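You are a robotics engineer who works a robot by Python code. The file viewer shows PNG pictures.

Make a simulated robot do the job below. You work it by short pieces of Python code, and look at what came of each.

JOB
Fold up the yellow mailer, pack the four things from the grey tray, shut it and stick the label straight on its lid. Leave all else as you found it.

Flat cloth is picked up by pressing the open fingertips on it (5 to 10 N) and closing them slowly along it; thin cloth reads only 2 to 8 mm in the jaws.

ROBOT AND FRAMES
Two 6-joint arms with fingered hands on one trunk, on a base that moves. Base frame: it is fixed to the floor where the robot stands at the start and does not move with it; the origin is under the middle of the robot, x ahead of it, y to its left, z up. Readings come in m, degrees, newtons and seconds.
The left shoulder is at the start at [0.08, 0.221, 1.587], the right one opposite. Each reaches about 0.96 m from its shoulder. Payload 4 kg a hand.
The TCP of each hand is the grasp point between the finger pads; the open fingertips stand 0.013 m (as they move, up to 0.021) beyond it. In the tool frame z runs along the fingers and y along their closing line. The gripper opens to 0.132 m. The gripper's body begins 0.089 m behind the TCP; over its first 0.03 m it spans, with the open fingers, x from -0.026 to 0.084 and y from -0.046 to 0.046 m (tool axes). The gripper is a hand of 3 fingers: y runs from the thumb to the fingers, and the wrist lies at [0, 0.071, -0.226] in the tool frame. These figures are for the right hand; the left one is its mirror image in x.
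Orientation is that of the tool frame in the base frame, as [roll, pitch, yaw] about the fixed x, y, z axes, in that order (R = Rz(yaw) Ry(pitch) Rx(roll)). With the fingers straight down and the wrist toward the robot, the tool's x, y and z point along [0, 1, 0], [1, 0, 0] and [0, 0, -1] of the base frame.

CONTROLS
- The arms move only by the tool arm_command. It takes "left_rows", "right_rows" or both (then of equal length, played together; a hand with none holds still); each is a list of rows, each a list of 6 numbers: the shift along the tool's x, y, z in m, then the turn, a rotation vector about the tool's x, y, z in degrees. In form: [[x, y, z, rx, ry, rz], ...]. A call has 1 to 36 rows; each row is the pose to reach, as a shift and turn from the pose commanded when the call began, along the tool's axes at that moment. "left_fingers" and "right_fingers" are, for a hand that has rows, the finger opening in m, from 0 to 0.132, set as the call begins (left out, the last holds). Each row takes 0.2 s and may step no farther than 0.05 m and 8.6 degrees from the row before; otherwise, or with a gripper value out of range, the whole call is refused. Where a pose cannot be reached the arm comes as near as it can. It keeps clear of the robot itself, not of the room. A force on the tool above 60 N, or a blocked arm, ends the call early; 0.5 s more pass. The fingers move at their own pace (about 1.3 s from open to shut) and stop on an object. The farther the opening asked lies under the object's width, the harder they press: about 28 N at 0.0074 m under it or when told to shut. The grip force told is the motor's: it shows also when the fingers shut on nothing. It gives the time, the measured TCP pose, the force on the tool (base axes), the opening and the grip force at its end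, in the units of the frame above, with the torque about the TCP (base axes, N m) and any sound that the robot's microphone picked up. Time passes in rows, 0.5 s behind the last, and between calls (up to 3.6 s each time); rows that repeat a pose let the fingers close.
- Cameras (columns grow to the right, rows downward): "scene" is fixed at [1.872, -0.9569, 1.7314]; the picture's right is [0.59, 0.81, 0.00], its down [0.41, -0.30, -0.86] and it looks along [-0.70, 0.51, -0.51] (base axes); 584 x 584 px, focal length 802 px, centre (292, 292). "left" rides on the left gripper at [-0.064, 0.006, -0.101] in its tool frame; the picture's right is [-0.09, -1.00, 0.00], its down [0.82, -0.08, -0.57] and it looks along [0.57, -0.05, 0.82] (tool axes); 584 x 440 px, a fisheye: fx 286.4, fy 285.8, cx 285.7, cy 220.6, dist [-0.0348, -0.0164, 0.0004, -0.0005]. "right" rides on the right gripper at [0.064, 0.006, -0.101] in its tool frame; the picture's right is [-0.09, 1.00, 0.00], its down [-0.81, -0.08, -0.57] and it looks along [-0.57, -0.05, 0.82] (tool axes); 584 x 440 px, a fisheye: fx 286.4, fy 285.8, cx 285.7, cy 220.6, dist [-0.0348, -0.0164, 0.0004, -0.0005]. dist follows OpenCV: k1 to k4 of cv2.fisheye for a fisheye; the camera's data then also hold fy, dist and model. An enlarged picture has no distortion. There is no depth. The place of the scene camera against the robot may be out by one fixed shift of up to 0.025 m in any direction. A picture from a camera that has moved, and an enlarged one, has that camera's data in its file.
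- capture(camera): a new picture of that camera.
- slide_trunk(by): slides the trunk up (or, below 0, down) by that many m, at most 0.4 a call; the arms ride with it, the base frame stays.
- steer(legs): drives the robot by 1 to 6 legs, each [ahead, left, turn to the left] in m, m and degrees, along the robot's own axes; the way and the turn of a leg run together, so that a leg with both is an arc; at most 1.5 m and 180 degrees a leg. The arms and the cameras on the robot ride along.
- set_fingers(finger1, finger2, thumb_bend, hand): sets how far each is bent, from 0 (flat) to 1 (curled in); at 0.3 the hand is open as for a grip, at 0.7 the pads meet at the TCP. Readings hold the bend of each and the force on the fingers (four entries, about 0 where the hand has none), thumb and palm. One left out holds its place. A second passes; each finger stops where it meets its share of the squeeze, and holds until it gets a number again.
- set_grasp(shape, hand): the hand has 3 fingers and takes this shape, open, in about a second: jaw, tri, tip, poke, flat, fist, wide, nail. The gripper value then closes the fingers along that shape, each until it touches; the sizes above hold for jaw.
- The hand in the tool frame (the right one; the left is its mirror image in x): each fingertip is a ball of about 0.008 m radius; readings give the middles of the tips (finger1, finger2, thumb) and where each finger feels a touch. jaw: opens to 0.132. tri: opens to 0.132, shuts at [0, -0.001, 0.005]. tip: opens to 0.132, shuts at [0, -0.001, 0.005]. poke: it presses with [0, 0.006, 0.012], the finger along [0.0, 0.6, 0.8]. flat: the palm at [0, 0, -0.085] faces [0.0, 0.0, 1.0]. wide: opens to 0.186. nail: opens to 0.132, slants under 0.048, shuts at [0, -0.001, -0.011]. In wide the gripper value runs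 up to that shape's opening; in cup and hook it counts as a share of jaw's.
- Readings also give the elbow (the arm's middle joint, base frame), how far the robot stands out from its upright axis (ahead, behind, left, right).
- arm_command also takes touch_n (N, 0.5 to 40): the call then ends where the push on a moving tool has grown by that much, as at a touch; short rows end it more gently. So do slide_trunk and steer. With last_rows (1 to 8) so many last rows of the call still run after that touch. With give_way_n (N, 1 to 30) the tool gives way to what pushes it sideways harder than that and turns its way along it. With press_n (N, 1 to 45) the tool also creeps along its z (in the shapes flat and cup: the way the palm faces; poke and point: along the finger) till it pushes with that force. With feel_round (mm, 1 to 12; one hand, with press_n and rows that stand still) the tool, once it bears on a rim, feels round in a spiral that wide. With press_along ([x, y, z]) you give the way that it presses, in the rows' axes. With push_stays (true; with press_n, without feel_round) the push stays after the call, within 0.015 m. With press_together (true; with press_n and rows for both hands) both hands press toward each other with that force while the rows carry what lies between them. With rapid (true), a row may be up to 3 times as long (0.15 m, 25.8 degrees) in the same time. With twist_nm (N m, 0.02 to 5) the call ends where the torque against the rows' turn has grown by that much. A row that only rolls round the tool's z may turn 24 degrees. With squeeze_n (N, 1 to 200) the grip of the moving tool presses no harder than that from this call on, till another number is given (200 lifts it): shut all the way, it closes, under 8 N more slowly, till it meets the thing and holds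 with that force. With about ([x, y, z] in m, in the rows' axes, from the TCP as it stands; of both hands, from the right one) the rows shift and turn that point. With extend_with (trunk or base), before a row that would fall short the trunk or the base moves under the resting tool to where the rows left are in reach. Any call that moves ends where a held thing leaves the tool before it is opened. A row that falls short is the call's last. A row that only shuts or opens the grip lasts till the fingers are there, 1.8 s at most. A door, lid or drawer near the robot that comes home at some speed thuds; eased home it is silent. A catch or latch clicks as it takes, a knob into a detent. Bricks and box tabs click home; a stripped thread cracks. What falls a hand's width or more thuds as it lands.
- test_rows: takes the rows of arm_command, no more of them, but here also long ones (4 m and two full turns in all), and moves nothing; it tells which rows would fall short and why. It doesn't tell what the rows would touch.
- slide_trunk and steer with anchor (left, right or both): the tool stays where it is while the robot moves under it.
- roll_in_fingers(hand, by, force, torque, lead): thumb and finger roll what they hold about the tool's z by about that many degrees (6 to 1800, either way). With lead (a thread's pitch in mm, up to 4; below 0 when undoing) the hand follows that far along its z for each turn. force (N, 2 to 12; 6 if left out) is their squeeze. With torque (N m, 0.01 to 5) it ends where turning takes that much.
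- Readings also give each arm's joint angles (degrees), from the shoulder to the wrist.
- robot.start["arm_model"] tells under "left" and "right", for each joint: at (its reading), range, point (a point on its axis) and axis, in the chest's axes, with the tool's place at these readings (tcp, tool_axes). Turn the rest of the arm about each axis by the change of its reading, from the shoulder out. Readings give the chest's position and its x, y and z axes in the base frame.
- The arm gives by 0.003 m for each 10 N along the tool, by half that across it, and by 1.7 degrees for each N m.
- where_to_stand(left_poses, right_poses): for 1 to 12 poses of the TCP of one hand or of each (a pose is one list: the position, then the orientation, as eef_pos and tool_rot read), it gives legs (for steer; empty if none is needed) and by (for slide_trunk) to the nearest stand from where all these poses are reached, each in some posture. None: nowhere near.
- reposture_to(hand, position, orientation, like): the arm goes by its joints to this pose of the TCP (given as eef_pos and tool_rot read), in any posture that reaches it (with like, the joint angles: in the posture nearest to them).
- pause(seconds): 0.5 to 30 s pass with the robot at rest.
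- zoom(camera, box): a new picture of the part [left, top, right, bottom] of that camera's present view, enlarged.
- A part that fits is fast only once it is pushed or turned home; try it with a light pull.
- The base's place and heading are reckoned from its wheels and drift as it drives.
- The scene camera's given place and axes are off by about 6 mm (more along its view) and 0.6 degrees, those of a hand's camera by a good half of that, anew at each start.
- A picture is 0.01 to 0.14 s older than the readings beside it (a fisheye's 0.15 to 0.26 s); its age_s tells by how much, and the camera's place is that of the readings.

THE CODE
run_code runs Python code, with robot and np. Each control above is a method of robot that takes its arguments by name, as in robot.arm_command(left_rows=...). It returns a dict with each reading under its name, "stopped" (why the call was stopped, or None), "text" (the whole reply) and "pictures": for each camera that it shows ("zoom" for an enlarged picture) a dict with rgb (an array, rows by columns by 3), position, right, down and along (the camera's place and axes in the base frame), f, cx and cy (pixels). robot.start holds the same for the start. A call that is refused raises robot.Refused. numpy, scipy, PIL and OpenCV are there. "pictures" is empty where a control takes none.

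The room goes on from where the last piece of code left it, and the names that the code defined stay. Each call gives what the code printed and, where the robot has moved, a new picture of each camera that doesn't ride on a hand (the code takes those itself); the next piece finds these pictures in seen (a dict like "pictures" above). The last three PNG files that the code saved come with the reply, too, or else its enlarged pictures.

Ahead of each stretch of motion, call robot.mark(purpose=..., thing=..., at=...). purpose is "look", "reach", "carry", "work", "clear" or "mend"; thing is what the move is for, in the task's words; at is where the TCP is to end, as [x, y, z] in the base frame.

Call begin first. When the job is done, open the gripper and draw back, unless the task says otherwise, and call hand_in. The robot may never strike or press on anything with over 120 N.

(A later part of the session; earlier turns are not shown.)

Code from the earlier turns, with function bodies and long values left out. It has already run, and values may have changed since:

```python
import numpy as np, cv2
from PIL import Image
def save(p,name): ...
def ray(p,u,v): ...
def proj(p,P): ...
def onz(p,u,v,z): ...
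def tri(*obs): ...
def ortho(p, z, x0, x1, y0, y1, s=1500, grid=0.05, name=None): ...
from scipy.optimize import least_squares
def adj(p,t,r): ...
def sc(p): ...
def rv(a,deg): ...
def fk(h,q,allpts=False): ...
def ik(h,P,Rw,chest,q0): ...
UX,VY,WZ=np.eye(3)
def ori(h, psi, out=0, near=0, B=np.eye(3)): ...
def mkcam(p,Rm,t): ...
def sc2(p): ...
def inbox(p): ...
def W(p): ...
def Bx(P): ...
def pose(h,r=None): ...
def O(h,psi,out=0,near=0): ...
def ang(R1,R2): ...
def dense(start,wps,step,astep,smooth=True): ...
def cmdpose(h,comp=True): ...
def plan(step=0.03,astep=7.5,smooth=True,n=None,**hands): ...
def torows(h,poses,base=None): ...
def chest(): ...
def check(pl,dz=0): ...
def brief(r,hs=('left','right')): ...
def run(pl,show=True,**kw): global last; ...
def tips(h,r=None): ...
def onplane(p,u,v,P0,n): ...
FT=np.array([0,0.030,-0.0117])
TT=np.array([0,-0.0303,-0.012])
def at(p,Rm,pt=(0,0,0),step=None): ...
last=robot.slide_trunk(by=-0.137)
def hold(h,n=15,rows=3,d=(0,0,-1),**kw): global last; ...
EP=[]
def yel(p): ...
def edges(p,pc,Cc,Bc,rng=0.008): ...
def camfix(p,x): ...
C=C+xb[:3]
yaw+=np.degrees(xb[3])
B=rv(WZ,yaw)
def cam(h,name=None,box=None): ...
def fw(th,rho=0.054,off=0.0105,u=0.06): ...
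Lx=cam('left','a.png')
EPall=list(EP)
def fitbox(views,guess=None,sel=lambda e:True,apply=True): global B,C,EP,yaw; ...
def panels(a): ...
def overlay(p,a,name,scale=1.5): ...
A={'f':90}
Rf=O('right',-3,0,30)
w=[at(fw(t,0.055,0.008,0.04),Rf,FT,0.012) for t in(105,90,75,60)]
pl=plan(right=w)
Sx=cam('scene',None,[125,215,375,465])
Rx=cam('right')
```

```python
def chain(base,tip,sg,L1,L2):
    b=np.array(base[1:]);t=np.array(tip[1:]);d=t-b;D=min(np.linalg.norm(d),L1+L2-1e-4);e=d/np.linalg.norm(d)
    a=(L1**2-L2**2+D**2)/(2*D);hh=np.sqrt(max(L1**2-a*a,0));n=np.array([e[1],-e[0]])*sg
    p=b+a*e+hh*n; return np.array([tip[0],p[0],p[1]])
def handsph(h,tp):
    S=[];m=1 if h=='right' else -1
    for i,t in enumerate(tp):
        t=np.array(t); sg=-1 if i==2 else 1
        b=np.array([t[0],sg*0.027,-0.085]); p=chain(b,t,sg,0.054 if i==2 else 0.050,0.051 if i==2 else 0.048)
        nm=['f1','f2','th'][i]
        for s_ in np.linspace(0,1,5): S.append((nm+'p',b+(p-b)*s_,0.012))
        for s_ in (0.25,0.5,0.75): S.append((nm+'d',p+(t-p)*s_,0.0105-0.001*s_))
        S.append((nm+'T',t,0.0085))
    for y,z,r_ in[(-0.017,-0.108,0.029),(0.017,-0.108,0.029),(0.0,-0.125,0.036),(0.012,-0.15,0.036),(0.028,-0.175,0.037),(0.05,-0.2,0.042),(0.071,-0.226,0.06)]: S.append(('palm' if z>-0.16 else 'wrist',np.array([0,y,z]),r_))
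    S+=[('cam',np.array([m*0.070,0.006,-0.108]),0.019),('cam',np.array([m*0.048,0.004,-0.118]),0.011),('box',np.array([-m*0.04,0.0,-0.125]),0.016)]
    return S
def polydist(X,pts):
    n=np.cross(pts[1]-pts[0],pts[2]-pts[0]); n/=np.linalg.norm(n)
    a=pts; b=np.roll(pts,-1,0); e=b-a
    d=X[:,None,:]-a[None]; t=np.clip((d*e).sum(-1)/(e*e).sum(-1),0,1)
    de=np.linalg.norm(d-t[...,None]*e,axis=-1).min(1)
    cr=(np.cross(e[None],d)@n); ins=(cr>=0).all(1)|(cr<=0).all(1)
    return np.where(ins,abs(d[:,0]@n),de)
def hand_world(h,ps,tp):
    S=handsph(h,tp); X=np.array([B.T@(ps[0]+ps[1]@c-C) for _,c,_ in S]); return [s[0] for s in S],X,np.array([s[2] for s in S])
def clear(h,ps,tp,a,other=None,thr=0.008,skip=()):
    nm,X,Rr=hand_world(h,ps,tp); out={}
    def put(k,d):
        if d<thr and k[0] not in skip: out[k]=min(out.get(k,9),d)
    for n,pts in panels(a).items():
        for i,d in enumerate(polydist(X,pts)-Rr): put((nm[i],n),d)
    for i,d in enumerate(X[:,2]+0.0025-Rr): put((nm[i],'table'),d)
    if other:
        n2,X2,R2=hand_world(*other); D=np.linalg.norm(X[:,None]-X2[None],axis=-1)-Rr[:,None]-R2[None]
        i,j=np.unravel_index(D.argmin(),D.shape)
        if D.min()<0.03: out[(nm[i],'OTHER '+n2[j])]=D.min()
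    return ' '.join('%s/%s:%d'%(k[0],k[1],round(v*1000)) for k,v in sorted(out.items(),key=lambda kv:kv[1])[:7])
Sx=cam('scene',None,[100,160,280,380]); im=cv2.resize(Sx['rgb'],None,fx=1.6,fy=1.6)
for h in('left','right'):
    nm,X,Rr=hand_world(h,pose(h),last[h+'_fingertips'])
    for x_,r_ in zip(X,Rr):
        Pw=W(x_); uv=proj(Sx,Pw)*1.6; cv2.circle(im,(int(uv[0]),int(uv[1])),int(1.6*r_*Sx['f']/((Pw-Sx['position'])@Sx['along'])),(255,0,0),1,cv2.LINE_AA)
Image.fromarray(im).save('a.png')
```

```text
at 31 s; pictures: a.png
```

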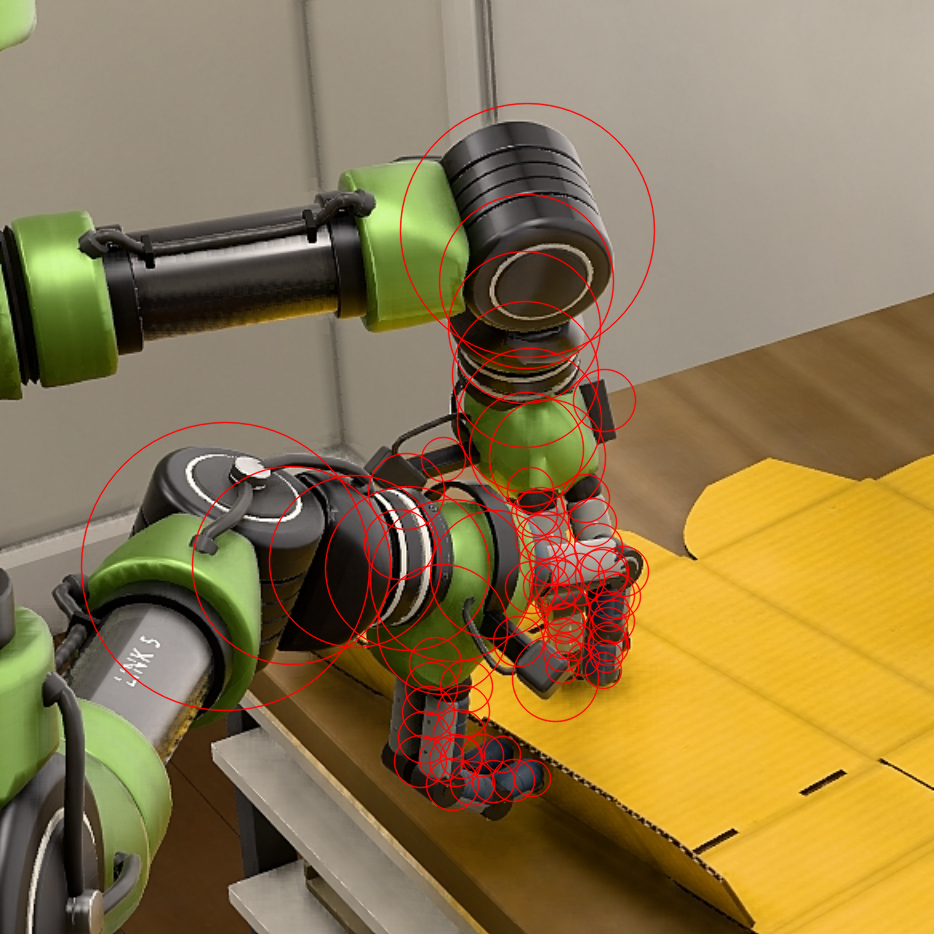

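```python
def jaw(h,g): 
    m=1 if h=='right' else -1
    return [[m*0.012,g/2+0.008,0.005],[-m*0.012,g/2+0.008,0.005],[0,-g/2-0.009,0.004]]
def fwi(th,rho=0.052,off=0.008,u=0.025):
    t=np.radians(th); return [u,-0.0673-rho*np.cos(t)+off*np.sin(t),rho*np.sin(t)+off*np.cos(t)]
JL=jaw('left',0.10); Rs=O('left',-90,3,10); Rk=O('right',-90,35,0)
A={'f':54}
Pl,Rl_=pose('left'); Pr,Rr_=pose('right')
pl=plan(left=[(Pl+[0,0,0.035],Rl_)],right=[at([0.04,-0.125,0.04],Rf,FT,0.02),at([0.06,-0.135,0.085],Rf,FT,0.03)])
robot.mark(purpose='clear',thing='front wall of the yellow mailer',at=list(pl['right'][-1][0]))
run(pl)
pl=plan(left=[at([0.03,-0.03,0.085],Rs,JL[0]),at(fwi(70,0.052,0.012),Rs,JL[0])],
        right=[at([0.15,-0.02,0.12],O('right',-35,15,20),TT),at([0.195,0.15,0.045],Rk,TT)],step=0.04)
check(pl)
for i,(a,b) in enumerate(zip(pl['left'],pl['right'])):
    print(i,clear('left',a,JL,A),'|',clear('right',b,last['right_fingertips'],A,('left',a,JL)))
```

```text
left tcp [-0.0545  0.0119  0.0409] F [ 0.0994 -0.0108  0.1   ] w 0.0 ff [0.0, 0.0, 0.0, 0.0, 0.0, 0.0]
right tcp [ 0.0622 -0.1028  0.0895] F [-0.3416 -0.3651 -0.3   ] w 0.044 ff [0.1, 0.0, 0.0, 0.1, 0.0, 0.0]
t 32.9 stopped None ["left joints allow a turn about the tool's z of: [80.0, -30.0]", "right joints allow a turn about the tool's z of: [110.0, -20.0]"]
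left rows 15 err 0.0 min margin (-2, array([ -35.,    3.,    0.,   98.,  -37., -117.,  -56.])) end [ -38.   -0.    0.   98.  -35. -116.  -52.]
right rows 15 err 0.0 min margin (27, array([ -29.,  -25.,    0.,  120.,  -37.,  -45., -119.])) end [ -4.  35.   0.  47.  -5. -82. -93.]
left hand would fall short: row 11, 12, 13, 14, 15 (row 11: joint 5 at its end (1 is at the shoulder); short by 0.006 m and 3.0 degrees; no clear posture reaches the last pose from here; it does with the base -0.071 m ahead and 0.071 to the left; it does with the tool turned by [12.0, -9.0, -1.0] degrees about the base axes; with extend_with the robot looks for a place from which the rows are in reach)
left fingertips at the last pose, as now bent (base frame): [[0.681, -0.321, 0.856], [0.679, -0.297, 0.86], [0.681, -0.309, 0.861]]
right fingertips at the last pose, as now bent (base frame): [[0.834, -0.092, 0.884], [0.831, -0.069, 0.884], [0.883, -0.075, 0.849]]
0  | 
1  | 
2  | 
3  | 
4  | 
5  | 
6  | 
7  | 
8  | 
9  | 
10  | 
11  | 
12  | 
13  | 
14  |
at 33 s; pictures: scene
```

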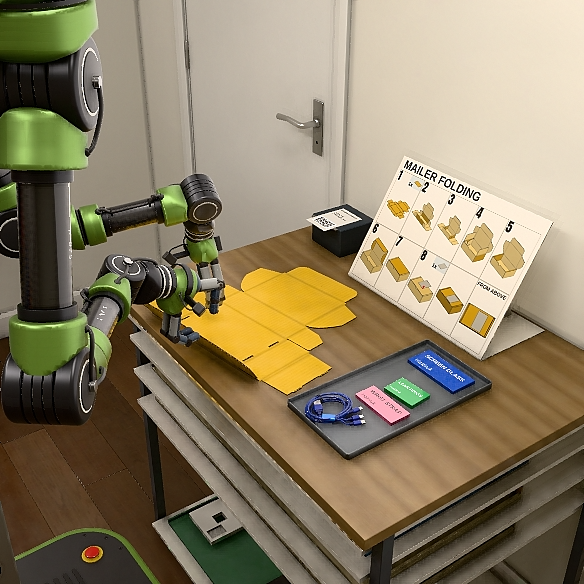

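```python
Sx=cam('scene',None,[150,280,290,420]); Rx=cam('right'); Lx=cam('left')
overlay(Sx,{'f':54},'a.png');overlay(Rx,{'f':54},'b.png')
def level(h,psi,near,tp):
    from scipy.optimize import brentq
    def f(o):
        z=[(O(h,psi,o,near)@np.array(t))[2] for t in tp]; return min(z[:2])-z[2]
    return brentq(f,-40,60)
def qof(h,ps,dz=0):
    cp,cR=chest(); q,e,mg=ik(h,ps[0],ps[1],(cp+[0,0,dz],cR),last[h+'_joint angles']); return np.round(q),round(e,3),round(mg)
for psi in(-90,-80,-70,-60):
    for near in(25,35):
        o=level('left',psi,near,JL); Rm=O('left',psi,o,near); ps=at([0.0,-0.052,0.008],Rm,JL[0])
        print(psi,near,round(o,1),qof('left',ps),[Bx(ps[0]+Rm@np.array(t)) for t in JL])
        print('   ',clear('left',ps,JL,{'f':54,'b':145,'l':-25},thr=0.005,skip=('f1T','f2T','thT')))
```

```text
-90 25 3.2 (array([ -39.,   -6.,    0.,   95.,  -42., -100.,  -38.]), np.float64(0.0), 15) [array([ 0.   , -0.052,  0.008]), array([ 0.    , -0.0302,  0.0181]), array([-0.1169, -0.0388,  0.008 ])]
    box/t:-8 box/l:-8 wrist/t:3
-90 35 4.6 (array([-43., -10.,   0.,  95., -47., -95., -28.]), np.float64(0.0), 20) [array([ 0.   , -0.052,  0.008]), array([-0.    , -0.0323,  0.0218]), array([-0.1167, -0.0374,  0.008 ])]
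    
-80 25 8.1 (array([-37.,  -8.,   0.,  96., -44., -91., -47.]), np.float64(0.0), 24) [array([ 0.   , -0.052,  0.008]), array([ 0.0041, -0.0308,  0.0185]), array([-0.1121, -0.0165,  0.008 ])]
    box/l:-15 box/t:-11 wrist/t:2 palm/t:3 palm/l:3
-80 35 12.0 (array([-40., -13.,   0.,  97., -49., -82., -37.]), np.float64(0.0), 33) [array([ 0.   , -0.052,  0.008]), array([ 0.0041, -0.0331,  0.0223]), array([-0.1109, -0.0128,  0.008 ])]
    box/t:4 box/l:4
-70 25 13.6 (array([-34., -11.,   0.,  98., -44., -79., -55.]), np.float64(0.0), 36) [array([ 0.   , -0.052,  0.008]), array([ 0.008 , -0.0324,  0.0193]), array([-0.1031,  0.0046,  0.008 ])]
    box/l:-8 palm/l:-6 palm/t:-4 box/t:-4 wrist/t:-2 palm/wL:-2 thp/wL:4
-70 35 20.4 (array([-35., -16.,   0.,  98., -50., -66., -45.]), np.float64(0.0), 49) [array([ 0.   , -0.052,  0.008]), array([ 0.0077, -0.0352,  0.0233]), array([-0.0996,  0.0106,  0.008 ])]
    box/l:-4 box/t:-2
-60 25 20.3 (array([-31., -13.,   0.,  99., -43., -65., -63.]), np.float64(0.0), 48) [array([ 0.   , -0.052,  0.008]), array([ 0.0113, -0.0349,  0.0206]), array([-0.0898,  0.024 ,  0.008 ])]
    palm/l:-13 palm/wL:-13 thp/wL:-10 thd/wL:-10 palm/t:-10 thd/b:-6 wrist/t:-5
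-60 35 31.0 (array([-27., -18.,   0.,  98., -48., -45., -54.]), np.float64(0.0), 48) [array([ 0.   , -0.052,  0.008]), array([ 0.0103, -0.0385,  0.025 ]), array([-0.0822,  0.0321,  0.008 ])]
    cam/efL:-12 thp/wL:-11 box/l:-10 thd/b:-10 thd/ebL:-9 thd/wL:-4 box/wL:-4
at 33 s; pictures: a.png, b.png
```

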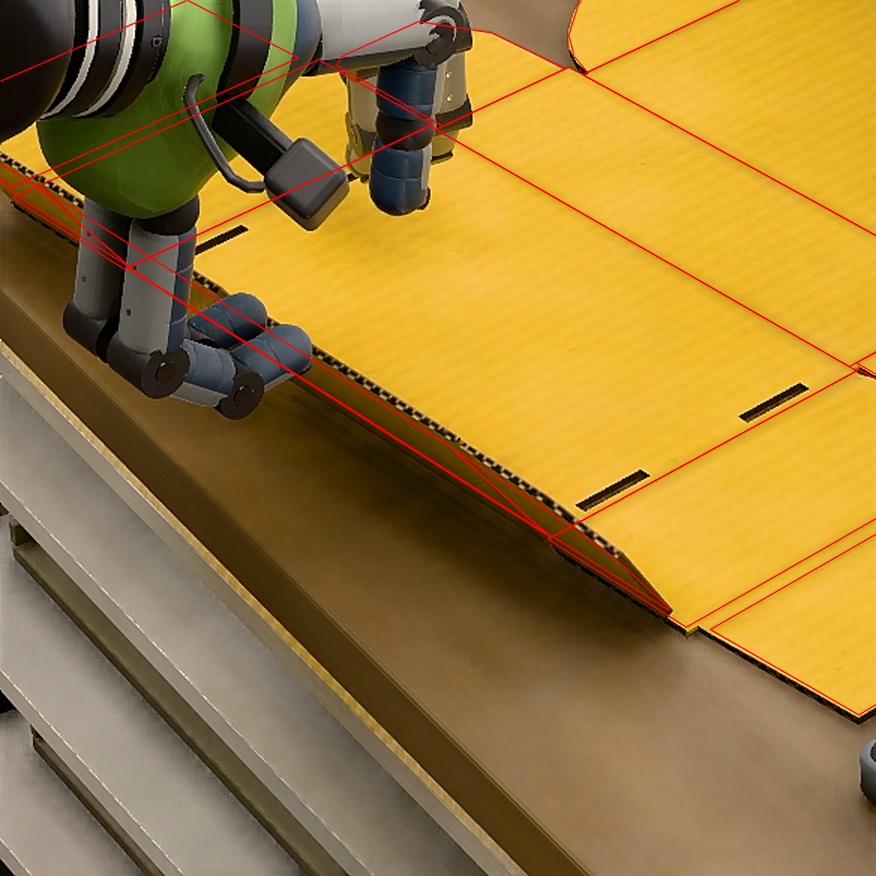

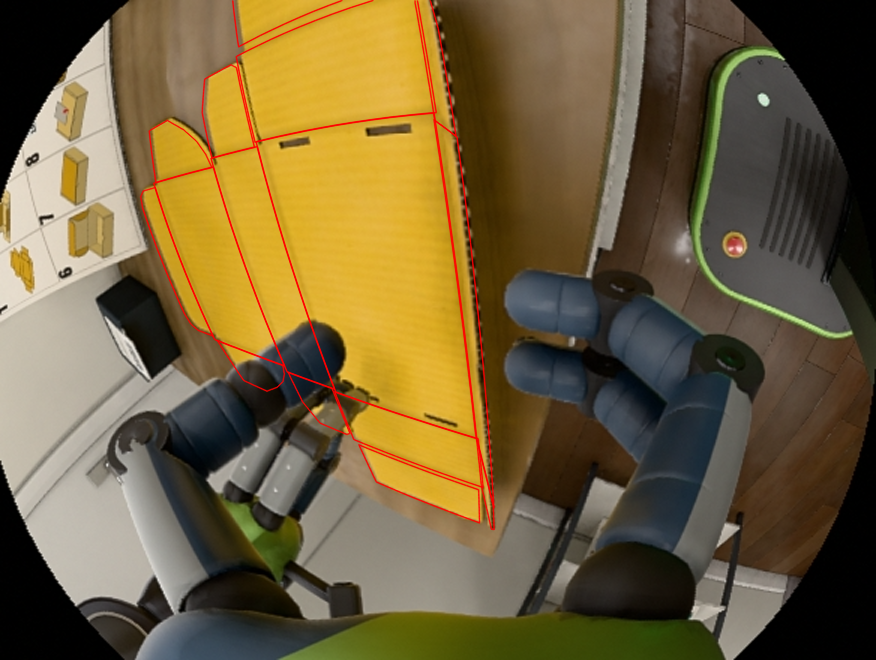

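```python
Rs=O('left',-78,12,16); A={'f':56}
pl=plan(left=[at([0.03,-0.035,0.08],Rs,JL[0]),at(fwi(72,0.052,0.012),Rs,JL[0])],
        right=[at([0.15,-0.02,0.12],O('right',-35,15,20),TT),at([0.195,0.15,0.045],Rk,TT)],step=0.04)
check(pl)
w2=[at(fwi(t),Rs,JL[0],0.01) for t in(56,42,28,14)]
for t,ps in zip((56,42,28,14),w2): print(clear('left',ps,JL,{'f':t}),qof('left',ps))
robot.mark(purpose='reach',thing='lid edge of the yellow mailer',at=list(pl['right'][-1][0]))
run(pl,left_fingers=0.10); print(tips('left'),last['left_fingertips'])
last=robot.set_fingers(finger1=0.15,finger2=0.15,hand='right'); print(last['right_fingertips'],last['right_bend'])
robot.mark(purpose='work',thing='front wall of the yellow mailer (press to tip the lid off the table)',at=list(w2[-1][0]))
run(plan(left=w2)); print(tips('left'))
Sx=cam('scene','a.png',[125,215,375,465]); cam('right','b.png');cam('left','c.png');
```

```text
left rows 15 err 0.0 min margin (15, array([ -34.,   -3.,    0.,  103.,  -37., -100.,  -63.])) end [-36.  -6.   0. 104. -36. -99. -58.]
right rows 15 err 0.0 min margin (27, array([ -29.,  -25.,    0.,  120.,  -37.,  -45., -119.])) end [ -4.  35.   0.  47.  -5. -82. -93.]
every row is in reach
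left fingertips at the last pose, as now bent (base frame): [[0.681, -0.304, 0.851], [0.684, -0.282, 0.858], [0.684, -0.294, 0.857]]
right fingertips at the last pose, as now bent (base frame): [[0.834, -0.092, 0.884], [0.831, -0.069, 0.884], [0.883, -0.075, 0.849]]
f1T/f:-1 f1d/f:2 (array([-39.,  -8.,   0., 104., -36., -99., -56.]), np.float64(0.0), 16)
f1T/f:-1 f1d/f:4 (array([-40.,  -9.,   0., 104., -36., -99., -54.]), np.float64(0.0), 16)
f1T/f:-1 f1d/f:7 (array([-41., -10.,   0., 104., -36., -98., -52.]), np.float64(0.0), 17)
thT/f:-2 f1T/f:-1 thT/table:3 thT/base:3 thd/f:8 (array([-42., -11.,   0., 102., -36., -97., -50.]), np.float64(0.0), 18)
left tcp [-0.0257 -0.0459  0.0547] F [-0.056   0.4085  0.8   ] w 0.1008 ff [0.0, 0.0, 0.0, 0.1, 0.0, 0.0]
right tcp [0.1635 0.1498 0.0513] F [-0.2765  0.2314  0.2   ] w 0.044 ff [0.1, 0.1, 0.0, 0.0, 0.0, 0.1]
t 36.5 stopped None ["left joints allow a turn about the tool's z of: [100.0, -40.0]", "right joints allow a turn about the tool's z of: [30.0, -70.0]"]
[[ 0.029  -0.0709  0.0536]
 [ 0.0327 -0.0478  0.0617]
 [-0.0812 -0.03    0.0425]] [[-0.0126, 0.0585, 0.0058], [0.0121, 0.0573, 0.0052], [-0.0001, -0.0589, 0.004]]
[[0.0127, 0.0671, 0.0027], [-0.0123, 0.0681, 0.0027], [-0.0002, -0.0303, -0.012]] [0.34, 0.34, 0.48]
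left tcp [-0.0301 -0.0899  0.0227] F [0.967  2.4093 8.3   ] w 0.1002 ff [1.5, 0.0, 0.0, 0.0, 7.3, 0.0]
t 40.4 stopped None ["left joints allow a turn about the tool's z of: [100.0, -230.0]"]
[[ 0.0245 -0.1149  0.021 ]
 [ 0.0282 -0.0919  0.0293]
 [-0.0857 -0.0738  0.011 ]]
at 41 s; pictures: scene, a.png, b.png, c.png
```

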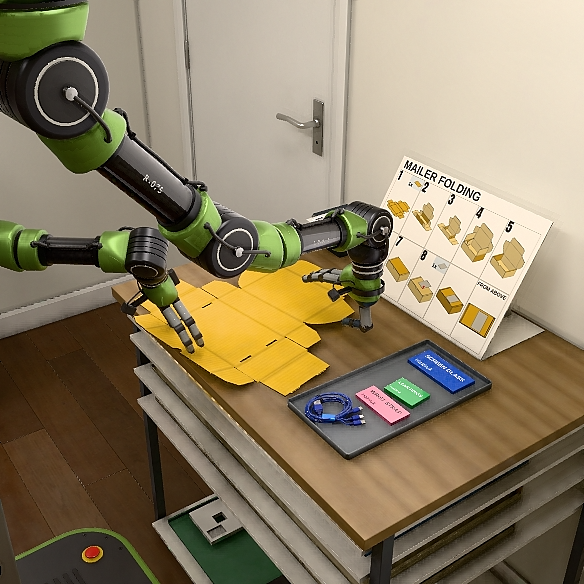

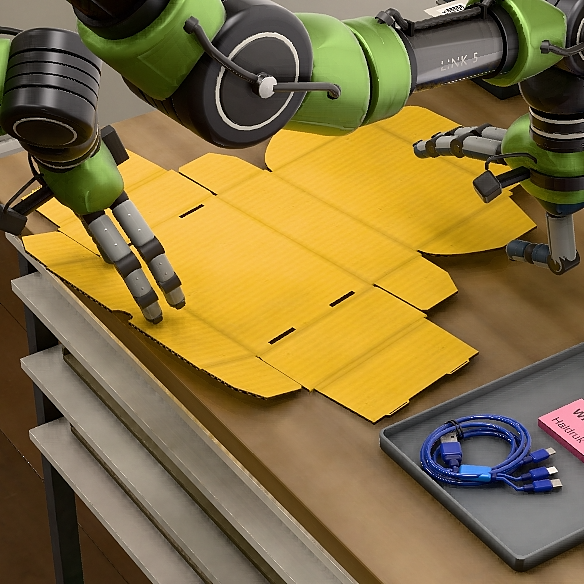

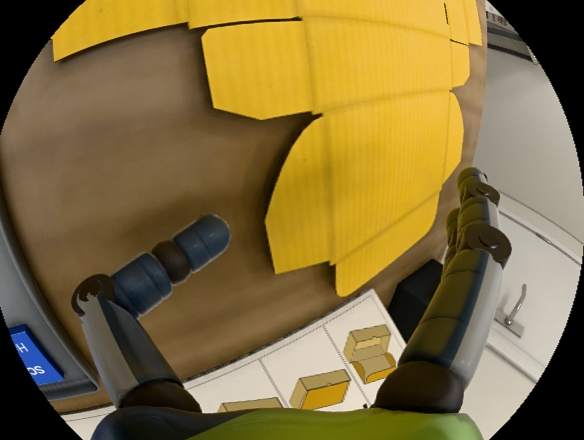

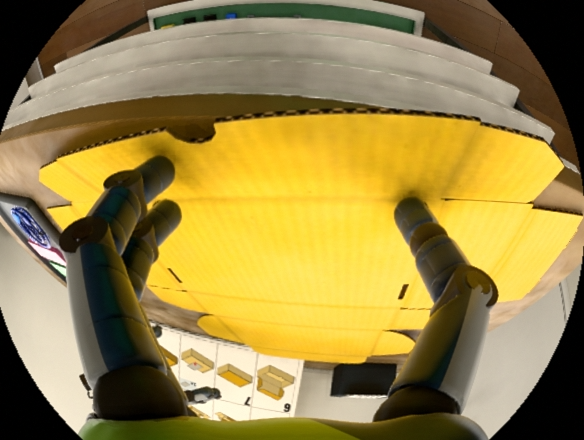

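```python
Rx=cam('right')
for nm,a,b in[('notch',(417,251),(322,115)),('earc',(442,269),(260,120)),('eartip',(458,291),(213,108)),('wing1',(497,247),(265,221)),('wing2',(537,226),(274,273)),('earroot',(374,284),(303,18)),('side',(479,351),(55,60))]:
    X,e=tri((Sx,*a),(Rx,*b)); print(nm,Bx(X),np.round(e,4))
print(tips('right'))
```

```text
notch [0.099  0.1271 0.0092] [0.0005 0.0005]
earc [0.1434 0.1175 0.0139] [0.0034 0.0034]
eartip [0.1694 0.1066 0.0096] [0.0002 0.0002]
wing1 [0.155  0.1751 0.019 ] [0.0021 0.0021]
wing2 [0.1552 0.2249 0.0175] [0.0016 0.0016]
earroot [0.108  0.0628 0.0085] [0.0007 0.0007]
side [0.2412 0.0558 0.0078] [0.0004 0.0004]
[[0.0916 0.138  0.1054]
 [0.0923 0.162  0.1056]
 [0.1951 0.1501 0.0442]]
at 41 s; pictures: none, as the robot has not moved
```

```python
Rs2=O('left',-78,6,16); tl=np.array(last['left_fingertips'][2])
wl=[at([-0.0857,-0.075,0.0105],Rs2,tl,0.004)]
print([Bx(wl[0][0]+Rs2@np.array(t)) for t in last['left_fingertips']],qof('left',wl[0]))
TR=last['right_fingertips']
wr=[at([0.187,0.142,0.016],Rk,TT,0.012)]
print(clear('right',wr[0],TR,{'f':15}))
pl=plan(left=wl,right=wr,n=4)
robot.mark(purpose='work',thing='front wall of the yellow mailer (press to tip the lid off the table)',at=list(wl[-1][0]))
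run(pl); print(tips('left'),tips('right'))
Sx=cam('scene','a.png',[125,215,375,465]); Rx=cam('right','b.png')
```

```text
[array([ 0.0261, -0.113 ,  0.01  ]), array([ 0.03  , -0.0898,  0.0177]), array([-0.0857, -0.075 ,  0.0105])] (array([ -45.,   -8.,    0.,   98.,  -39., -103.,  -49.]), np.float64(0.0), 12)

left tcp [-0.0288 -0.0908  0.0173] F [-0.4266 -2.0659  2.7   ] w 0.1014 ff [2.1, 0.0, 0.1, 0.1, 0.0, 0.0]
right tcp [0.155  0.141  0.0242] F [-0.244   0.5296  1.    ] w 0.1063 ff [0.0, 0.1, 0.0, 0.0, 0.0, 0.0]
t 41.9 stopped None ["left joints allow a turn about the tool's z of: [110.0, -30.0]", "right joints allow a turn about the tool's z of: [20.0, -70.0]"]
[[ 0.0269 -0.1136  0.0111]
 [ 0.0299 -0.0912  0.0184]
 [-0.0857 -0.0764  0.0107]] [[0.0831 0.1289 0.0778]
 [0.0839 0.1529 0.078 ]
 [0.1867 0.1411 0.0166]]
at 42 s; pictures: scene, a.png, b.png
```

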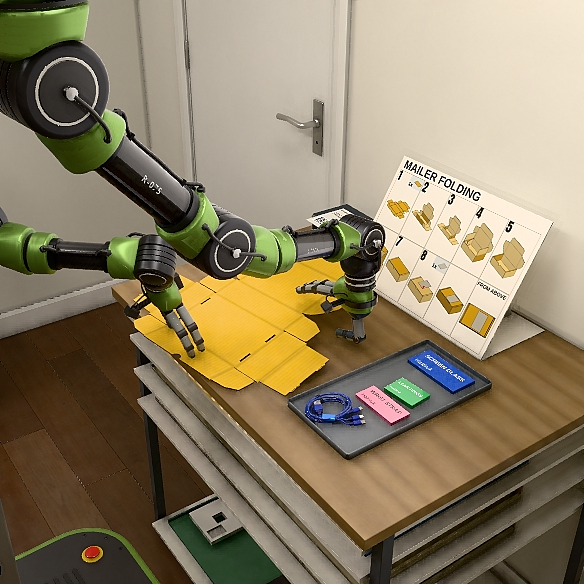

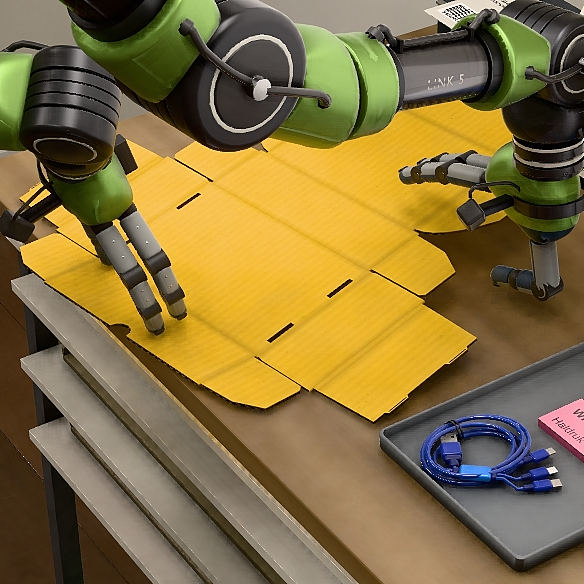

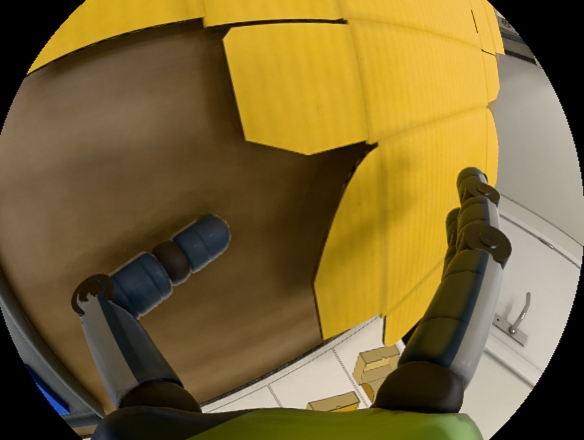

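```python
for nm,a,b in[('notch',(414,230),(377,144)),('earc',(441,250),(308,155)),('eartip',(455,271),(246,140)),('earroot',(371,270),(346,21))]:
    X,e=tri((Sx,*a),(Rx,*b)); print(nm,Bx(X),np.round(e,4))
def bw(th,s_=0.076,off=0.0095,u=0.102):
    t=np.radians(th); return [u,0.0673+s_*np.cos(t)+off*np.sin(t),-0.001+s_*np.sin(t)-off*np.cos(t)]
Rh=O('left',-80,level('left',-80,35,JL),35); psH=at([0.015,-0.048,0.008],Rh,JL[0])
def cfg(th): return {'f':56,'b':th,'l':min(12,125-th),'wR':6}
def minclear(h,ps,tp,a,skip=(),other=None):
    nm,X,Rr=hand_world(h,ps,tp); k=np.array([n not in skip for n in nm]); X=X[k];Rr=Rr[k]
    d=min((polydist(X,p)-Rr).min() for p in panels(a).values()); d=min(d,(X[:,2]+0.0025-Rr).min())
    if other:
        n2,X2,R2=hand_world(*other); d=min(d,(np.linalg.norm(X[:,None]-X2[None],axis=-1)-Rr[:,None]-R2[None]).min()-0.02)
    return d
for th in(20,40,60,80,100,120,135,148):
    rs=[]
    for psi in range(-90,11,10):
        for out in(35,45,55,65):
            for near in(-15,0,15):
                Rm=O('right',psi,out,near); ps=at(bw(th),Rm,TT)
                rs.append((round(minclear('right',ps,TR,cfg(th),('thT',),('left',psH,JL))*1000),psi,out,near))
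    rs.sort(reverse=True); print(th,rs[:12])
```

```text
notch [0.0977 0.1237 0.0329] [0.0001 0.0001]
earc [0.1411 0.1161 0.0337] [0.0021 0.0021]
eartip [0.168  0.1035 0.0313] [0.0001 0.0001]
earroot [0.1072 0.0603 0.0237] [0.0002 0.0002]
20 [(7, -60, 55, 15), (6, -50, 55, 15), (5, -50, 55, 0), (5, -70, 45, 15), (5, -80, 45, 15), (5, -90, 45, 15), (5, -90, 45, 0), (4, -80, 45, 0), (3, -40, 55, 15), (3, -60, 45, 15), (3, -70, 55, 15), (3, -80, 35, 15)]
40 [(11, -10, 65, -15), (11, -40, 65, 0), (11, -50, 65, 0), (10, 0, 65, -15), (10, -20, 65, -15), (10, -30, 65, 0), (10, -40, 65, 15), (10, -50, 65, 15), (10, -60, 65, 15), (10, -60, 65, 0), (10, -70, 65, 15), (9, -20, 65, 0)]
60 [(11, 10, 65, -15), (11, 0, 65, 0), (11, -30, 65, 15), (11, -40, 65, 15), (10, 10, 65, 0), (10, -10, 65, 0), (10, -20, 65, 15), (9, 0, 65, -15), (9, -10, 65, 15), (9, -50, 65, 15), (8, -10, 65, -15), (8, -20, 65, 0)]
80 [(14, 10, 65, -15), (11, 10, 65, 0), (11, 0, 65, -15), (10, 0, 65, 15), (9, 0, 65, 0), (9, -10, 65, 15), (8, -10, 65, 0), (7, -20, 65, 15), (7, -20, 65, 0), (6, 10, 55, -15), (6, -10, 65, -15), (6, -30, 65, 15)]
100 [(13, 10, 65, 0), (10, 0, 65, 15), (9, 0, 65, 0), (9, -10, 65, 15), (6, 10, 65, -15), (6, -20, 65, 15), (6, -80, 55, 0), (6, -90, 35, -15), (5, 10, 55, 0), (5, -70, 55, -15), (5, -90, 45, -15), (4, 10, 65, 15)]
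120 [(7, -70, 35, -15), (6, -60, 55, -15), (6, -60, 45, -15), (6, -70, 45, -15), (6, -80, 35, -15), (5, -10, 65, 15), (5, -70, 55, 0), (5, -80, 45, -15), (5, -90, 35, -15), (4, -70, 55, -15), (4, -90, 45, 15), (4, -90, 45, 0)]
135 [(4, -70, 35, -15), (3, -80, 35, -15), (2, -60, 55, -15), (2, -60, 45, -15), (2, -70, 55, 0), (2, -70, 45, -15), (2, -80, 35, 0), (2, -90, 35, -15), (1, -80, 45, 0), (1, -80, 45, -15), (1, -90, 35, 15), (1, -90, 35, 0)]
148 [(1, -70, 35, -15), (0, -80, 35, -15), (-1, -60, 55, -15), (-1, -60, 45, -15), (-1, -70, 45, -15), (-1, -80, 35, 0), (-1, -90, 35, -15), (-2, -70, 55, 0), (-2, -80, 45, 0), (-2, -80, 45, -15), (-2, -90, 35, 15), (-2, -90, 35, 0)]
at 42 s; pictures: none, as the robot has not moved
```

```python
def bwl(th,lid,u=0.102,s2=0.012,off=0.0095):
    t=np.radians(th); l=np.radians(th+lid)
    return [u,0.0673+0.0632*np.cos(t)+s2*np.cos(l)+off*np.sin(l),-0.001+0.0632*np.sin(t)+s2*np.sin(l)-off*np.cos(l)]
for th in(100,120,135,148):
    for o in[(-10,65,15),(-15,65,25),(-20,65,15),(-5,65,10),(-10,72,15),(-25,70,30),(-15,58,15)]:
        a=cfg(th); p=bwl(th,a['l'],0.1,0.012 if th<=120 else 0.003); ps=at(p,O('right',*o),TT)
        print(th,o,np.round(p,3),qof('right',ps),clear('right',ps,TR,a,('left',psH,JL)))
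for th,o in[(10,(-90,38,0)),(20,(-75,48,8)),(40,(-50,62,10)),(60,(-30,65,15)),(80,(-15,65,15))]:
    ps=at(bw(th),O('right',*o),TT); print(th,o,qof('right',ps),clear('right',ps,TR,cfg(th),('left',psH,JL)))
```

```text
100 (-10, 65, 15) [0.1   0.061 0.076] (array([   7.,    3.,    0.,   73.,   82.,  -54., -208.]), np.float64(0.0), -36) thT/wR:2 thT/l:2 palm/wR:6 thT/b:7
100 (-15, 65, 25) [0.1   0.061 0.076] (array([   7.,    1.,    0.,   72.,   91.,  -53., -217.]), np.float64(0.0), -45) thT/wR:2 thT/l:2 palm/wR:5 thT/b:7
100 (-20, 65, 15) [0.1   0.061 0.076] (array([   6.,    1.,    0.,   77.,   73.,  -52., -192.]), np.float64(0.0), -20) thT/wR:2 thT/l:2 palm/wR:5 thT/b:7
100 (-5, 65, 10) [0.1   0.061 0.076] (array([   7.,    4.,    0.,   72.,   81.,  -57., -208.]), np.float64(0.0), -36) thT/wR:2 thT/l:2 thT/b:7 palm/wR:8
100 (-10, 72, 15) [0.1   0.061 0.076] (array([   8.,    6.,    0.,   65.,   90.,  -59., -212.]), np.float64(0.0), -40) thT/wR:2 thT/l:2 thT/b:7
100 (-25, 70, 30) [0.1   0.061 0.076] (array([   7.,    2.,    0.,   69.,   93.,  -53., -213.]), np.float64(0.0), -41) thT/wR:2 thT/l:2 thT/b:7
100 (-15, 58, 15) [0.1   0.061 0.076] (array([   4.,   -0.,    0.,   82.,   69.,  -49., -195.]), np.float64(0.0), -23) palm/wR:0 thT/wR:2 thT/l:2 box/wR:7 thT/b:7
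120 (-10, 65, 15) [0.1   0.037 0.069] (array([   8.,   -1.,    0.,   76.,   83.,  -55., -209.]), np.float64(0.0), -37) thT/wR:2 thT/l:2 f1T/f:3 palm/wR:4 f2p/wR:6 thT/b:8
120 (-15, 65, 25) [0.1   0.037 0.069] (array([   8.,   -2.,    0.,   74.,   91.,  -54., -218.]), np.float64(0.0), -46) f1T/f:0 thT/wR:2 thT/l:2 palm/wR:6 f1d/f:7 thT/b:8
120 (-20, 65, 15) [0.1   0.037 0.069] (array([   7.,   -2.,    0.,   80.,   73.,  -52., -193.]), np.float64(0.0), -21) f2p/wR:-1 palm/wR:0 thT/wR:2 thT/l:2 thT/b:8
120 (-5, 65, 10) [0.1   0.037 0.069] (array([   8.,    0.,    0.,   75.,   81.,  -57., -209.]), np.float64(0.0), -37) thT/wR:2 thT/l:2 f1T/f:3 f2p/wR:5 palm/wR:5 thT/b:8
120 (-10, 72, 15) [0.1   0.037 0.069] (array([   9.,    2.,    0.,   68.,   90.,  -60., -213.]), np.float64(0.0), -41) thT/wR:2 thT/l:2 f1T/f:4 thT/b:8
120 (-25, 70, 30) [0.1   0.037 0.069] (array([   8.,   -1.,    0.,   71.,   93.,  -54., -214.]), np.float64(0.0), -42) thT/wR:2 thT/l:2 f1T/f:5 thT/b:8
120 (-15, 58, 15) [0.1   0.037 0.069] (array([   5.,   -4.,    0.,   84.,   70.,  -49., -197.]), np.float64(0.0), -25) palm/wR:-5 f2p/wR:0 thT/wR:2 thT/l:2 f1T/f:7 thT/b:8
135 (-10, 65, 15) [0.1   0.029 0.052] (array([   8.,   -1.,    0.,   73.,   85.,  -55., -213.]), np.float64(0.0), -41) f1d/f:-6 f1T/f:-4 f1d/efR:-2 f2T/f:-1 thT/wR:2 thT/l:2 thT/b:3
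135 (-15, 65, 25) [0.1   0.029 0.052] (array([   8.,   -2.,    0.,   71.,   93.,  -54., -222.]), np.float64(0.0), -50) f1d/f:-9 f2T/f:-6 f1d/efR:-2 f1T/f:-1 cam/iR:-1 f2d/f:0 cam/table:2
135 (-20, 65, 15) [0.1   0.029 0.052] (array([   7.,   -2.,    0.,   77.,   76.,  -52., -197.]), np.float64(0.0), -25) f1T/f:-4 f2p/wR:-1 palm/wR:0 thT/wR:2 thT/l:2 thT/b:3 f1d/f:3
135 (-5, 65, 10) [0.1   0.029 0.052] (array([   8.,    0.,    0.,   72.,   83.,  -57., -213.]), np.float64(0.0), -41) f1d/f:-5 f1d/efR:-5 f1T/f:-4 f2T/f:-2 thT/wR:2 thT/l:2 thT/b:3
135 (-10, 72, 15) [0.1   0.029 0.052] (array([  10.,    3.,    0.,   64.,   92.,  -61., -217.]), np.float64(0.0), -45) cam/iR:-9 cam/table:-6 f1d/f:-6 f1T/f:-5 f1d/efR:-2 f2T/f:-1 thT/wR:2
135 (-25, 70, 30) [0.1   0.029 0.052] (array([   9.,   -1.,    0.,   68.,   95.,  -55., -218.]), np.float64(0.0), -46) cam/iR:-9 cam/table:-7 f1d/f:-6 f1T/f:-5 f2T/f:0 f1d/efR:2 thT/wR:2
135 (-15, 58, 15) [0.1   0.029 0.052] (array([   5.,   -4.,    0.,   81.,   72.,  -48., -201.]), np.float64(0.0), -29) f1T/f:-8 palm/wR:-5 f1d/f:-2 f2p/wR:0 thT/wR:2 thT/l:2 thT/b:3
148 (-10, 65, 15) [0.1  0.02 0.04] (array([   9.,   -1.,    0.,   71.,   86.,  -56., -216.]), np.float64(0.0), -44) f1d/efR:-8 f2d/f:-8 cam/iR:-7 f1d/f:-6 cam/table:-4 f2T/f:-2 f2d/efR:2
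148 (-15, 65, 25) [0.1  0.02 0.04] (array([   9.,   -2.,    0.,   69.,   94.,  -55., -225.]), np.float64(0.0), -53) cam/iR:-12 cam/table:-10 f1d/efR:-8 f2d/f:-6 f1d/f:-4 f1T/table:-4 f1p/efR:-2
148 (-20, 65, 15) [0.1  0.02 0.04] (array([   7.,   -3.,    0.,   76.,   77.,  -52., -200.]), np.float64(0.0), -28) f1d/f:-9 f2T/f:-2 f1d/efR:-2 f2p/wR:-1 cam/iR:-1 palm/wR:0 f1T/f:0
148 (-5, 65, 10) [0.1  0.02 0.04] (array([   9.,   -0.,    0.,   70.,   85.,  -58., -215.]), np.float64(0.0), -43) f1d/efR:-9 f2d/f:-8 cam/iR:-5 cam/table:-3 f1d/f:-3 f2T/f:-2 f2d/efR:1
148 (-10, 72, 15) [0.1  0.02 0.04] (array([  10.,    2.,    0.,   63.,   93.,  -61., -219.]), np.float64(0.0), -47) cam/iR:-18 cam/table:-17 f1d/efR:-8 f2d/f:-8 f1d/f:-5 f2T/f:-3 f2d/efR:0
148 (-25, 70, 30) [0.1  0.02 0.04] (array([   9.,   -1.,    0.,   66.,   96.,  -56., -220.]), np.float64(0.0), -48) cam/table:-18 cam/iR:-17 f2d/f:-8 f1d/f:-7 f1d/efR:-6 f2T/f:-4 f1p/efR:-1
148 (-15, 58, 15) [0.1  0.02 0.04] (array([   6.,   -5.,    0.,   80.,   74.,  -48., -203.]), np.float64(0.0), -31) f1d/f:-8 f2T/f:-7 f1d/efR:-6 palm/wR:-5 f2d/f:-3 f2p/wR:0 thT/wR:2
10 (-90, 38, 0) (array([-11.,  37.,   0.,  35.,  -2., -73., -86.]), np.float64(0.0), 33) thT/table:-3 thd/table:-3 thp/table:0 thd/wR:4 thT/wR:5 thT/l:5 thp/wR:8
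20 (-75, 48, 8) (array([  -7.,   23.,    0.,   58.,   10.,  -64., -105.]), np.float64(0.0), 51) thT/wR:5 thT/l:5 thp/table:6 thd/wR:6 thp/wR:6
40 (-50, 62, 10) (array([  -0.,   16.,    0.,   63.,   40.,  -53., -144.]), np.float64(0.0), 28) thT/wR:5 thT/l:5
60 (-30, 65, 15) (array([   3.,   10.,    0.,   66.,   66.,  -48., -180.]), np.float64(0.0), -8) thT/wR:5 thT/l:5
80 (-15, 65, 15) (array([   6.,    7.,    0.,   69.,   79.,  -52., -202.]), np.float64(0.0), -30) thT/wR:5 thT/l:5 palm/wR:8
at 42 s; pictures: none, as the robot has not moved
```

```python
def cfg(th): return {'f':56,'b':th,'l':min(12,115-th),'wR':4}
for th in(40,60,80,100,125,148):
    rs=[]; a=cfg(th); p=bwl(th,a['l'],0.102,0.012 if th<=105 else 0.004)
    for psi in range(-60,-9,10):
        for out in(55,62,69,76):
            for near in(-20,-10,0,10):
                ps=at(p,O('right',psi,out,near),TT)
                c=minclear('right',ps,TR,a,('thT',),('left',psH,JL))
                if c>-0.008:
                    q,e,mg=qof('right',ps)
                    if mg>4 and e<0.002: rs.append((round(c*1000),psi,out,near,mg))
    rs.sort(reverse=True); print(th,rs[:10])
```

```text
40 [(10, -20, 69, -20, 10), (10, -30, 76, -10, 8), (10, -30, 76, -20, 17), (9, -30, 69, -10, 14), (9, -30, 69, -20, 22), (9, -40, 76, 0, 11), (9, -40, 76, -10, 21), (9, -40, 76, -20, 28), (9, -40, 69, 0, 18), (9, -40, 69, -10, 27)]
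60 [(10, -20, 76, -20, 13), (10, -20, 69, -10, 6), (10, -20, 69, -20, 16), (10, -30, 76, -10, 15), (10, -30, 76, -20, 25), (9, -30, 69, 0, 9), (9, -30, 69, -10, 20), (9, -30, 69, -20, 28), (9, -40, 76, 10, 5), (9, -40, 76, 0, 17)]
80 [(10, -20, 76, -10, 6), (10, -30, 76, 0, 8), (9, -10, 69, -20, 7), (9, -20, 69, -10, 10), (9, -30, 69, 0, 12), (9, -40, 76, 10, 9), (9, -40, 76, 0, 21), (8, -30, 76, -10, 19), (8, -40, 69, 10, 15), (8, -50, 76, 10, 23)]
100 [(4, -60, 62, -20, 24), (3, -60, 69, -20, 26), (1, -40, 76, 10, 10), (1, -60, 76, -20, 28), (0, -60, 55, -20, 23), (-1, -30, 76, 0, 9), (-2, -20, 76, -10, 8), (-3, -10, 76, -20, 6), (-3, -30, 62, 10, 6), (-5, -40, 69, 10, 16)]
125 [(3, -60, 55, -20, 24), (1, -60, 62, -20, 25), (-2, -40, 76, 10, 7), (-3, -50, 76, -20, 33), (-3, -60, 76, -10, 35), (-4, -30, 76, 0, 6), (-4, -60, 69, -20, 27), (-5, -60, 69, -10, 34), (-6, -20, 76, -10, 5), (-6, -50, 69, -20, 32)]
148 [(-2, -60, 55, -20, 26), (-7, -60, 62, -20, 27), (-8, -30, 69, 0, 7), (-8, -50, 62, -20, 32)]
at 42 s; pictures: none, as the robot has not moved
```

```python
wr=[at([0.150,0.139,0.014],Rk,TT,0.025),at([0.102,0.138,0.014],Rk,TT,0.02)]
robot.mark(purpose='reach',thing='back wall of the yellow mailer',at=list(wr[-1][0]))
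run(plan(right=wr)); print(tips('right'))
cam('right','a.png')
Rh=O('left',-80,level('left',-80,35,JL),35)
wl=[at([0.026,-0.108,0.028],O('left',-78,10,18),JL[0],0.012),at([0.022,-0.085,0.047],O('left',-79,12,24),JL[0],0.016),at([0.017,-0.058,0.035],O('left',-80,12,31),JL[0],0.02),at([0.015,-0.052,0.024],Rh,JL[0],0.015)]
pl=plan(left=wl); check(pl)
robot.mark(purpose='reach',thing='base of the yellow mailer (hold it down)',at=list(wl[-1][0]))
run(pl); print(tips('left'))
Sx=cam('scene',None,[125,215,375,465]); Lx=cam('left'); overlay(Sx,{'f':56},'b.png'); overlay(Lx,{'f':56},'c.png')
```

```text
right tcp [0.0698 0.1372 0.0244] F [ 0.2765 -0.2314  0.1   ] w 0.1067 ff [0.0, 0.0, 0.1, 0.1, 0.4, 0.0]
t 43.3 stopped None ["right joints allow a turn about the tool's z of: [30.0, -80.0]"]
[[-0.0021  0.1248  0.0779]
 [-0.0015  0.1488  0.078 ]
 [ 0.1015  0.1375  0.0168]]
left rows 6 err 0.0 min margin (14, array([ -44.,   -9.,    0.,  101.,  -38., -101.,  -50.])) end [-42. -12.   0.  99. -49. -86. -38.]
every row is in reach
left fingertips at the last pose, as now bent (base frame): [[0.724, -0.294, 0.826], [0.726, -0.274, 0.84], [0.611, -0.267, 0.827]]
left tcp [-0.0384 -0.0299  0.0304] F [-0.9164 -0.1012 -0.3   ] w 0.1009 ff [0.0, 0.0, 0.0, 0.0, 0.1, 0.0]
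t 45.0 stopped None ["left joints allow a turn about the tool's z of: [110.0, -230.0]"]
[[ 0.0168 -0.051   0.0218]
 [ 0.02   -0.0325  0.0368]
 [-0.0943 -0.0124  0.0236]]
at 45 s; pictures: scene, a.png, b.png, c.png
```

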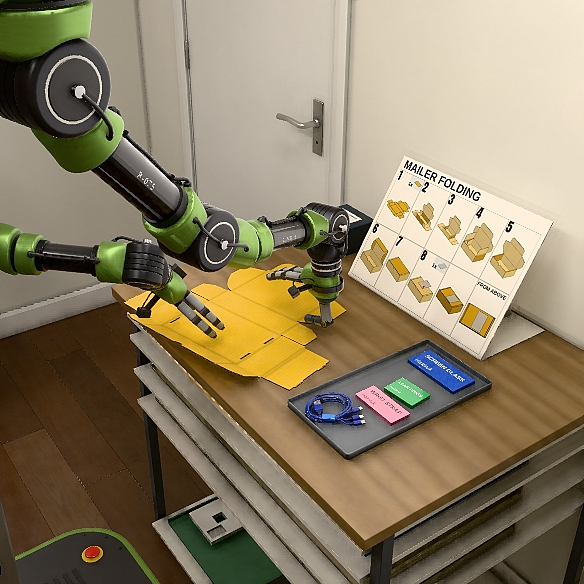

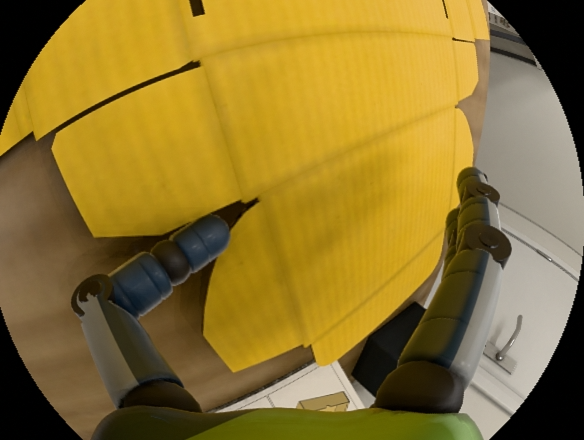

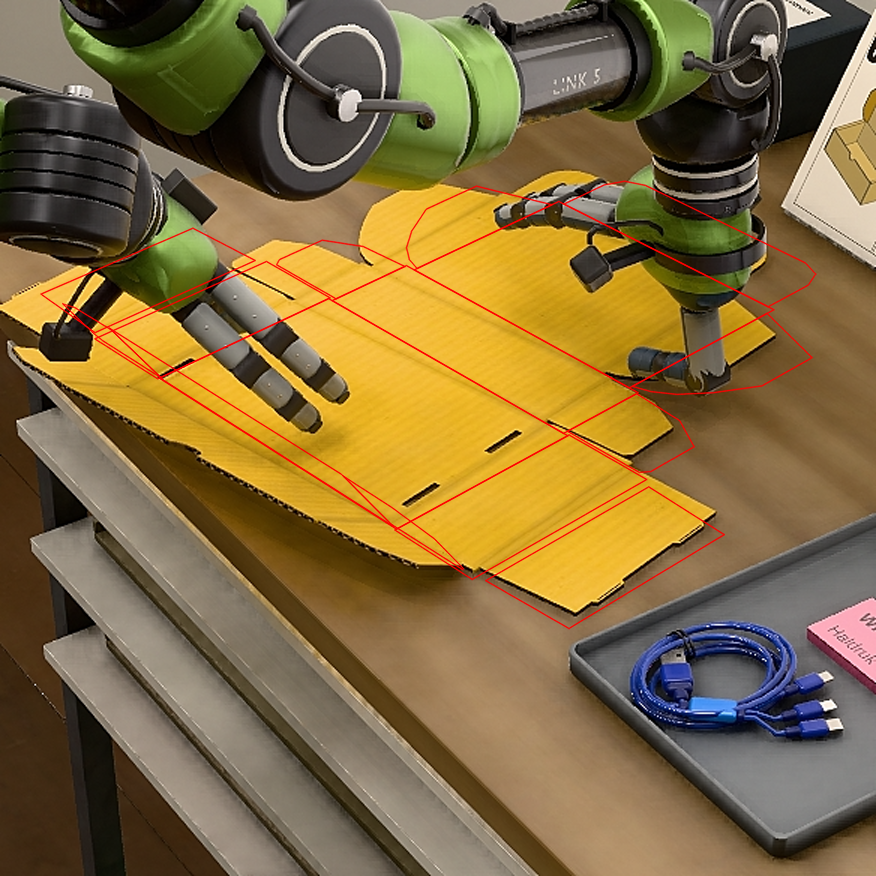

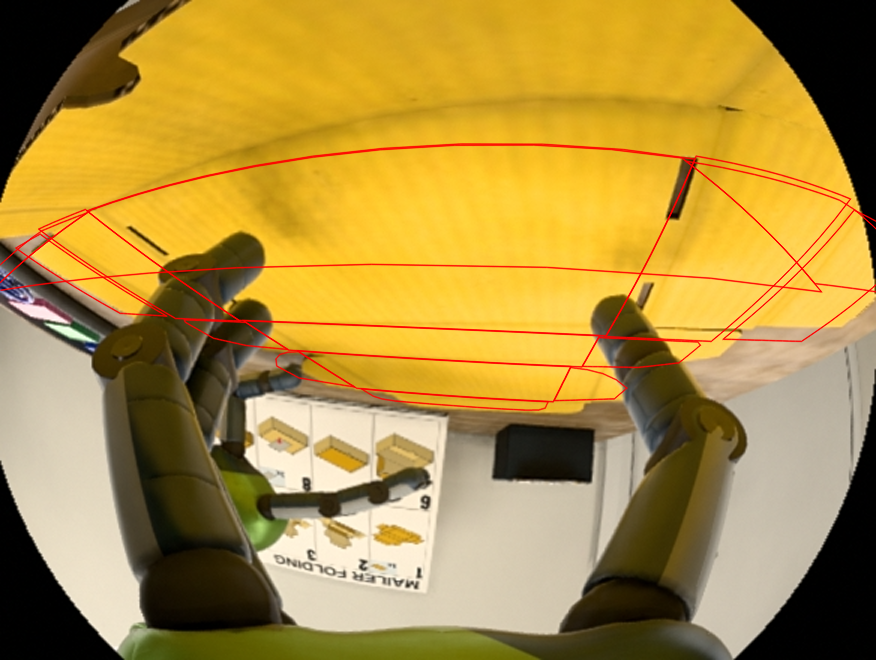

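```python
Sx=cam('scene','a.png',[115,235,355,415]); Rx=cam('right','b.png'); Sy=cam('scene','c.png',[270,270,370,370])
print(tips('right'))
```

```text
[[-0.0019  0.1249  0.078 ]
 [-0.0013  0.1489  0.0781]
 [ 0.1017  0.1377  0.0169]]
at 45 s; pictures: a.png, b.png, c.png
```

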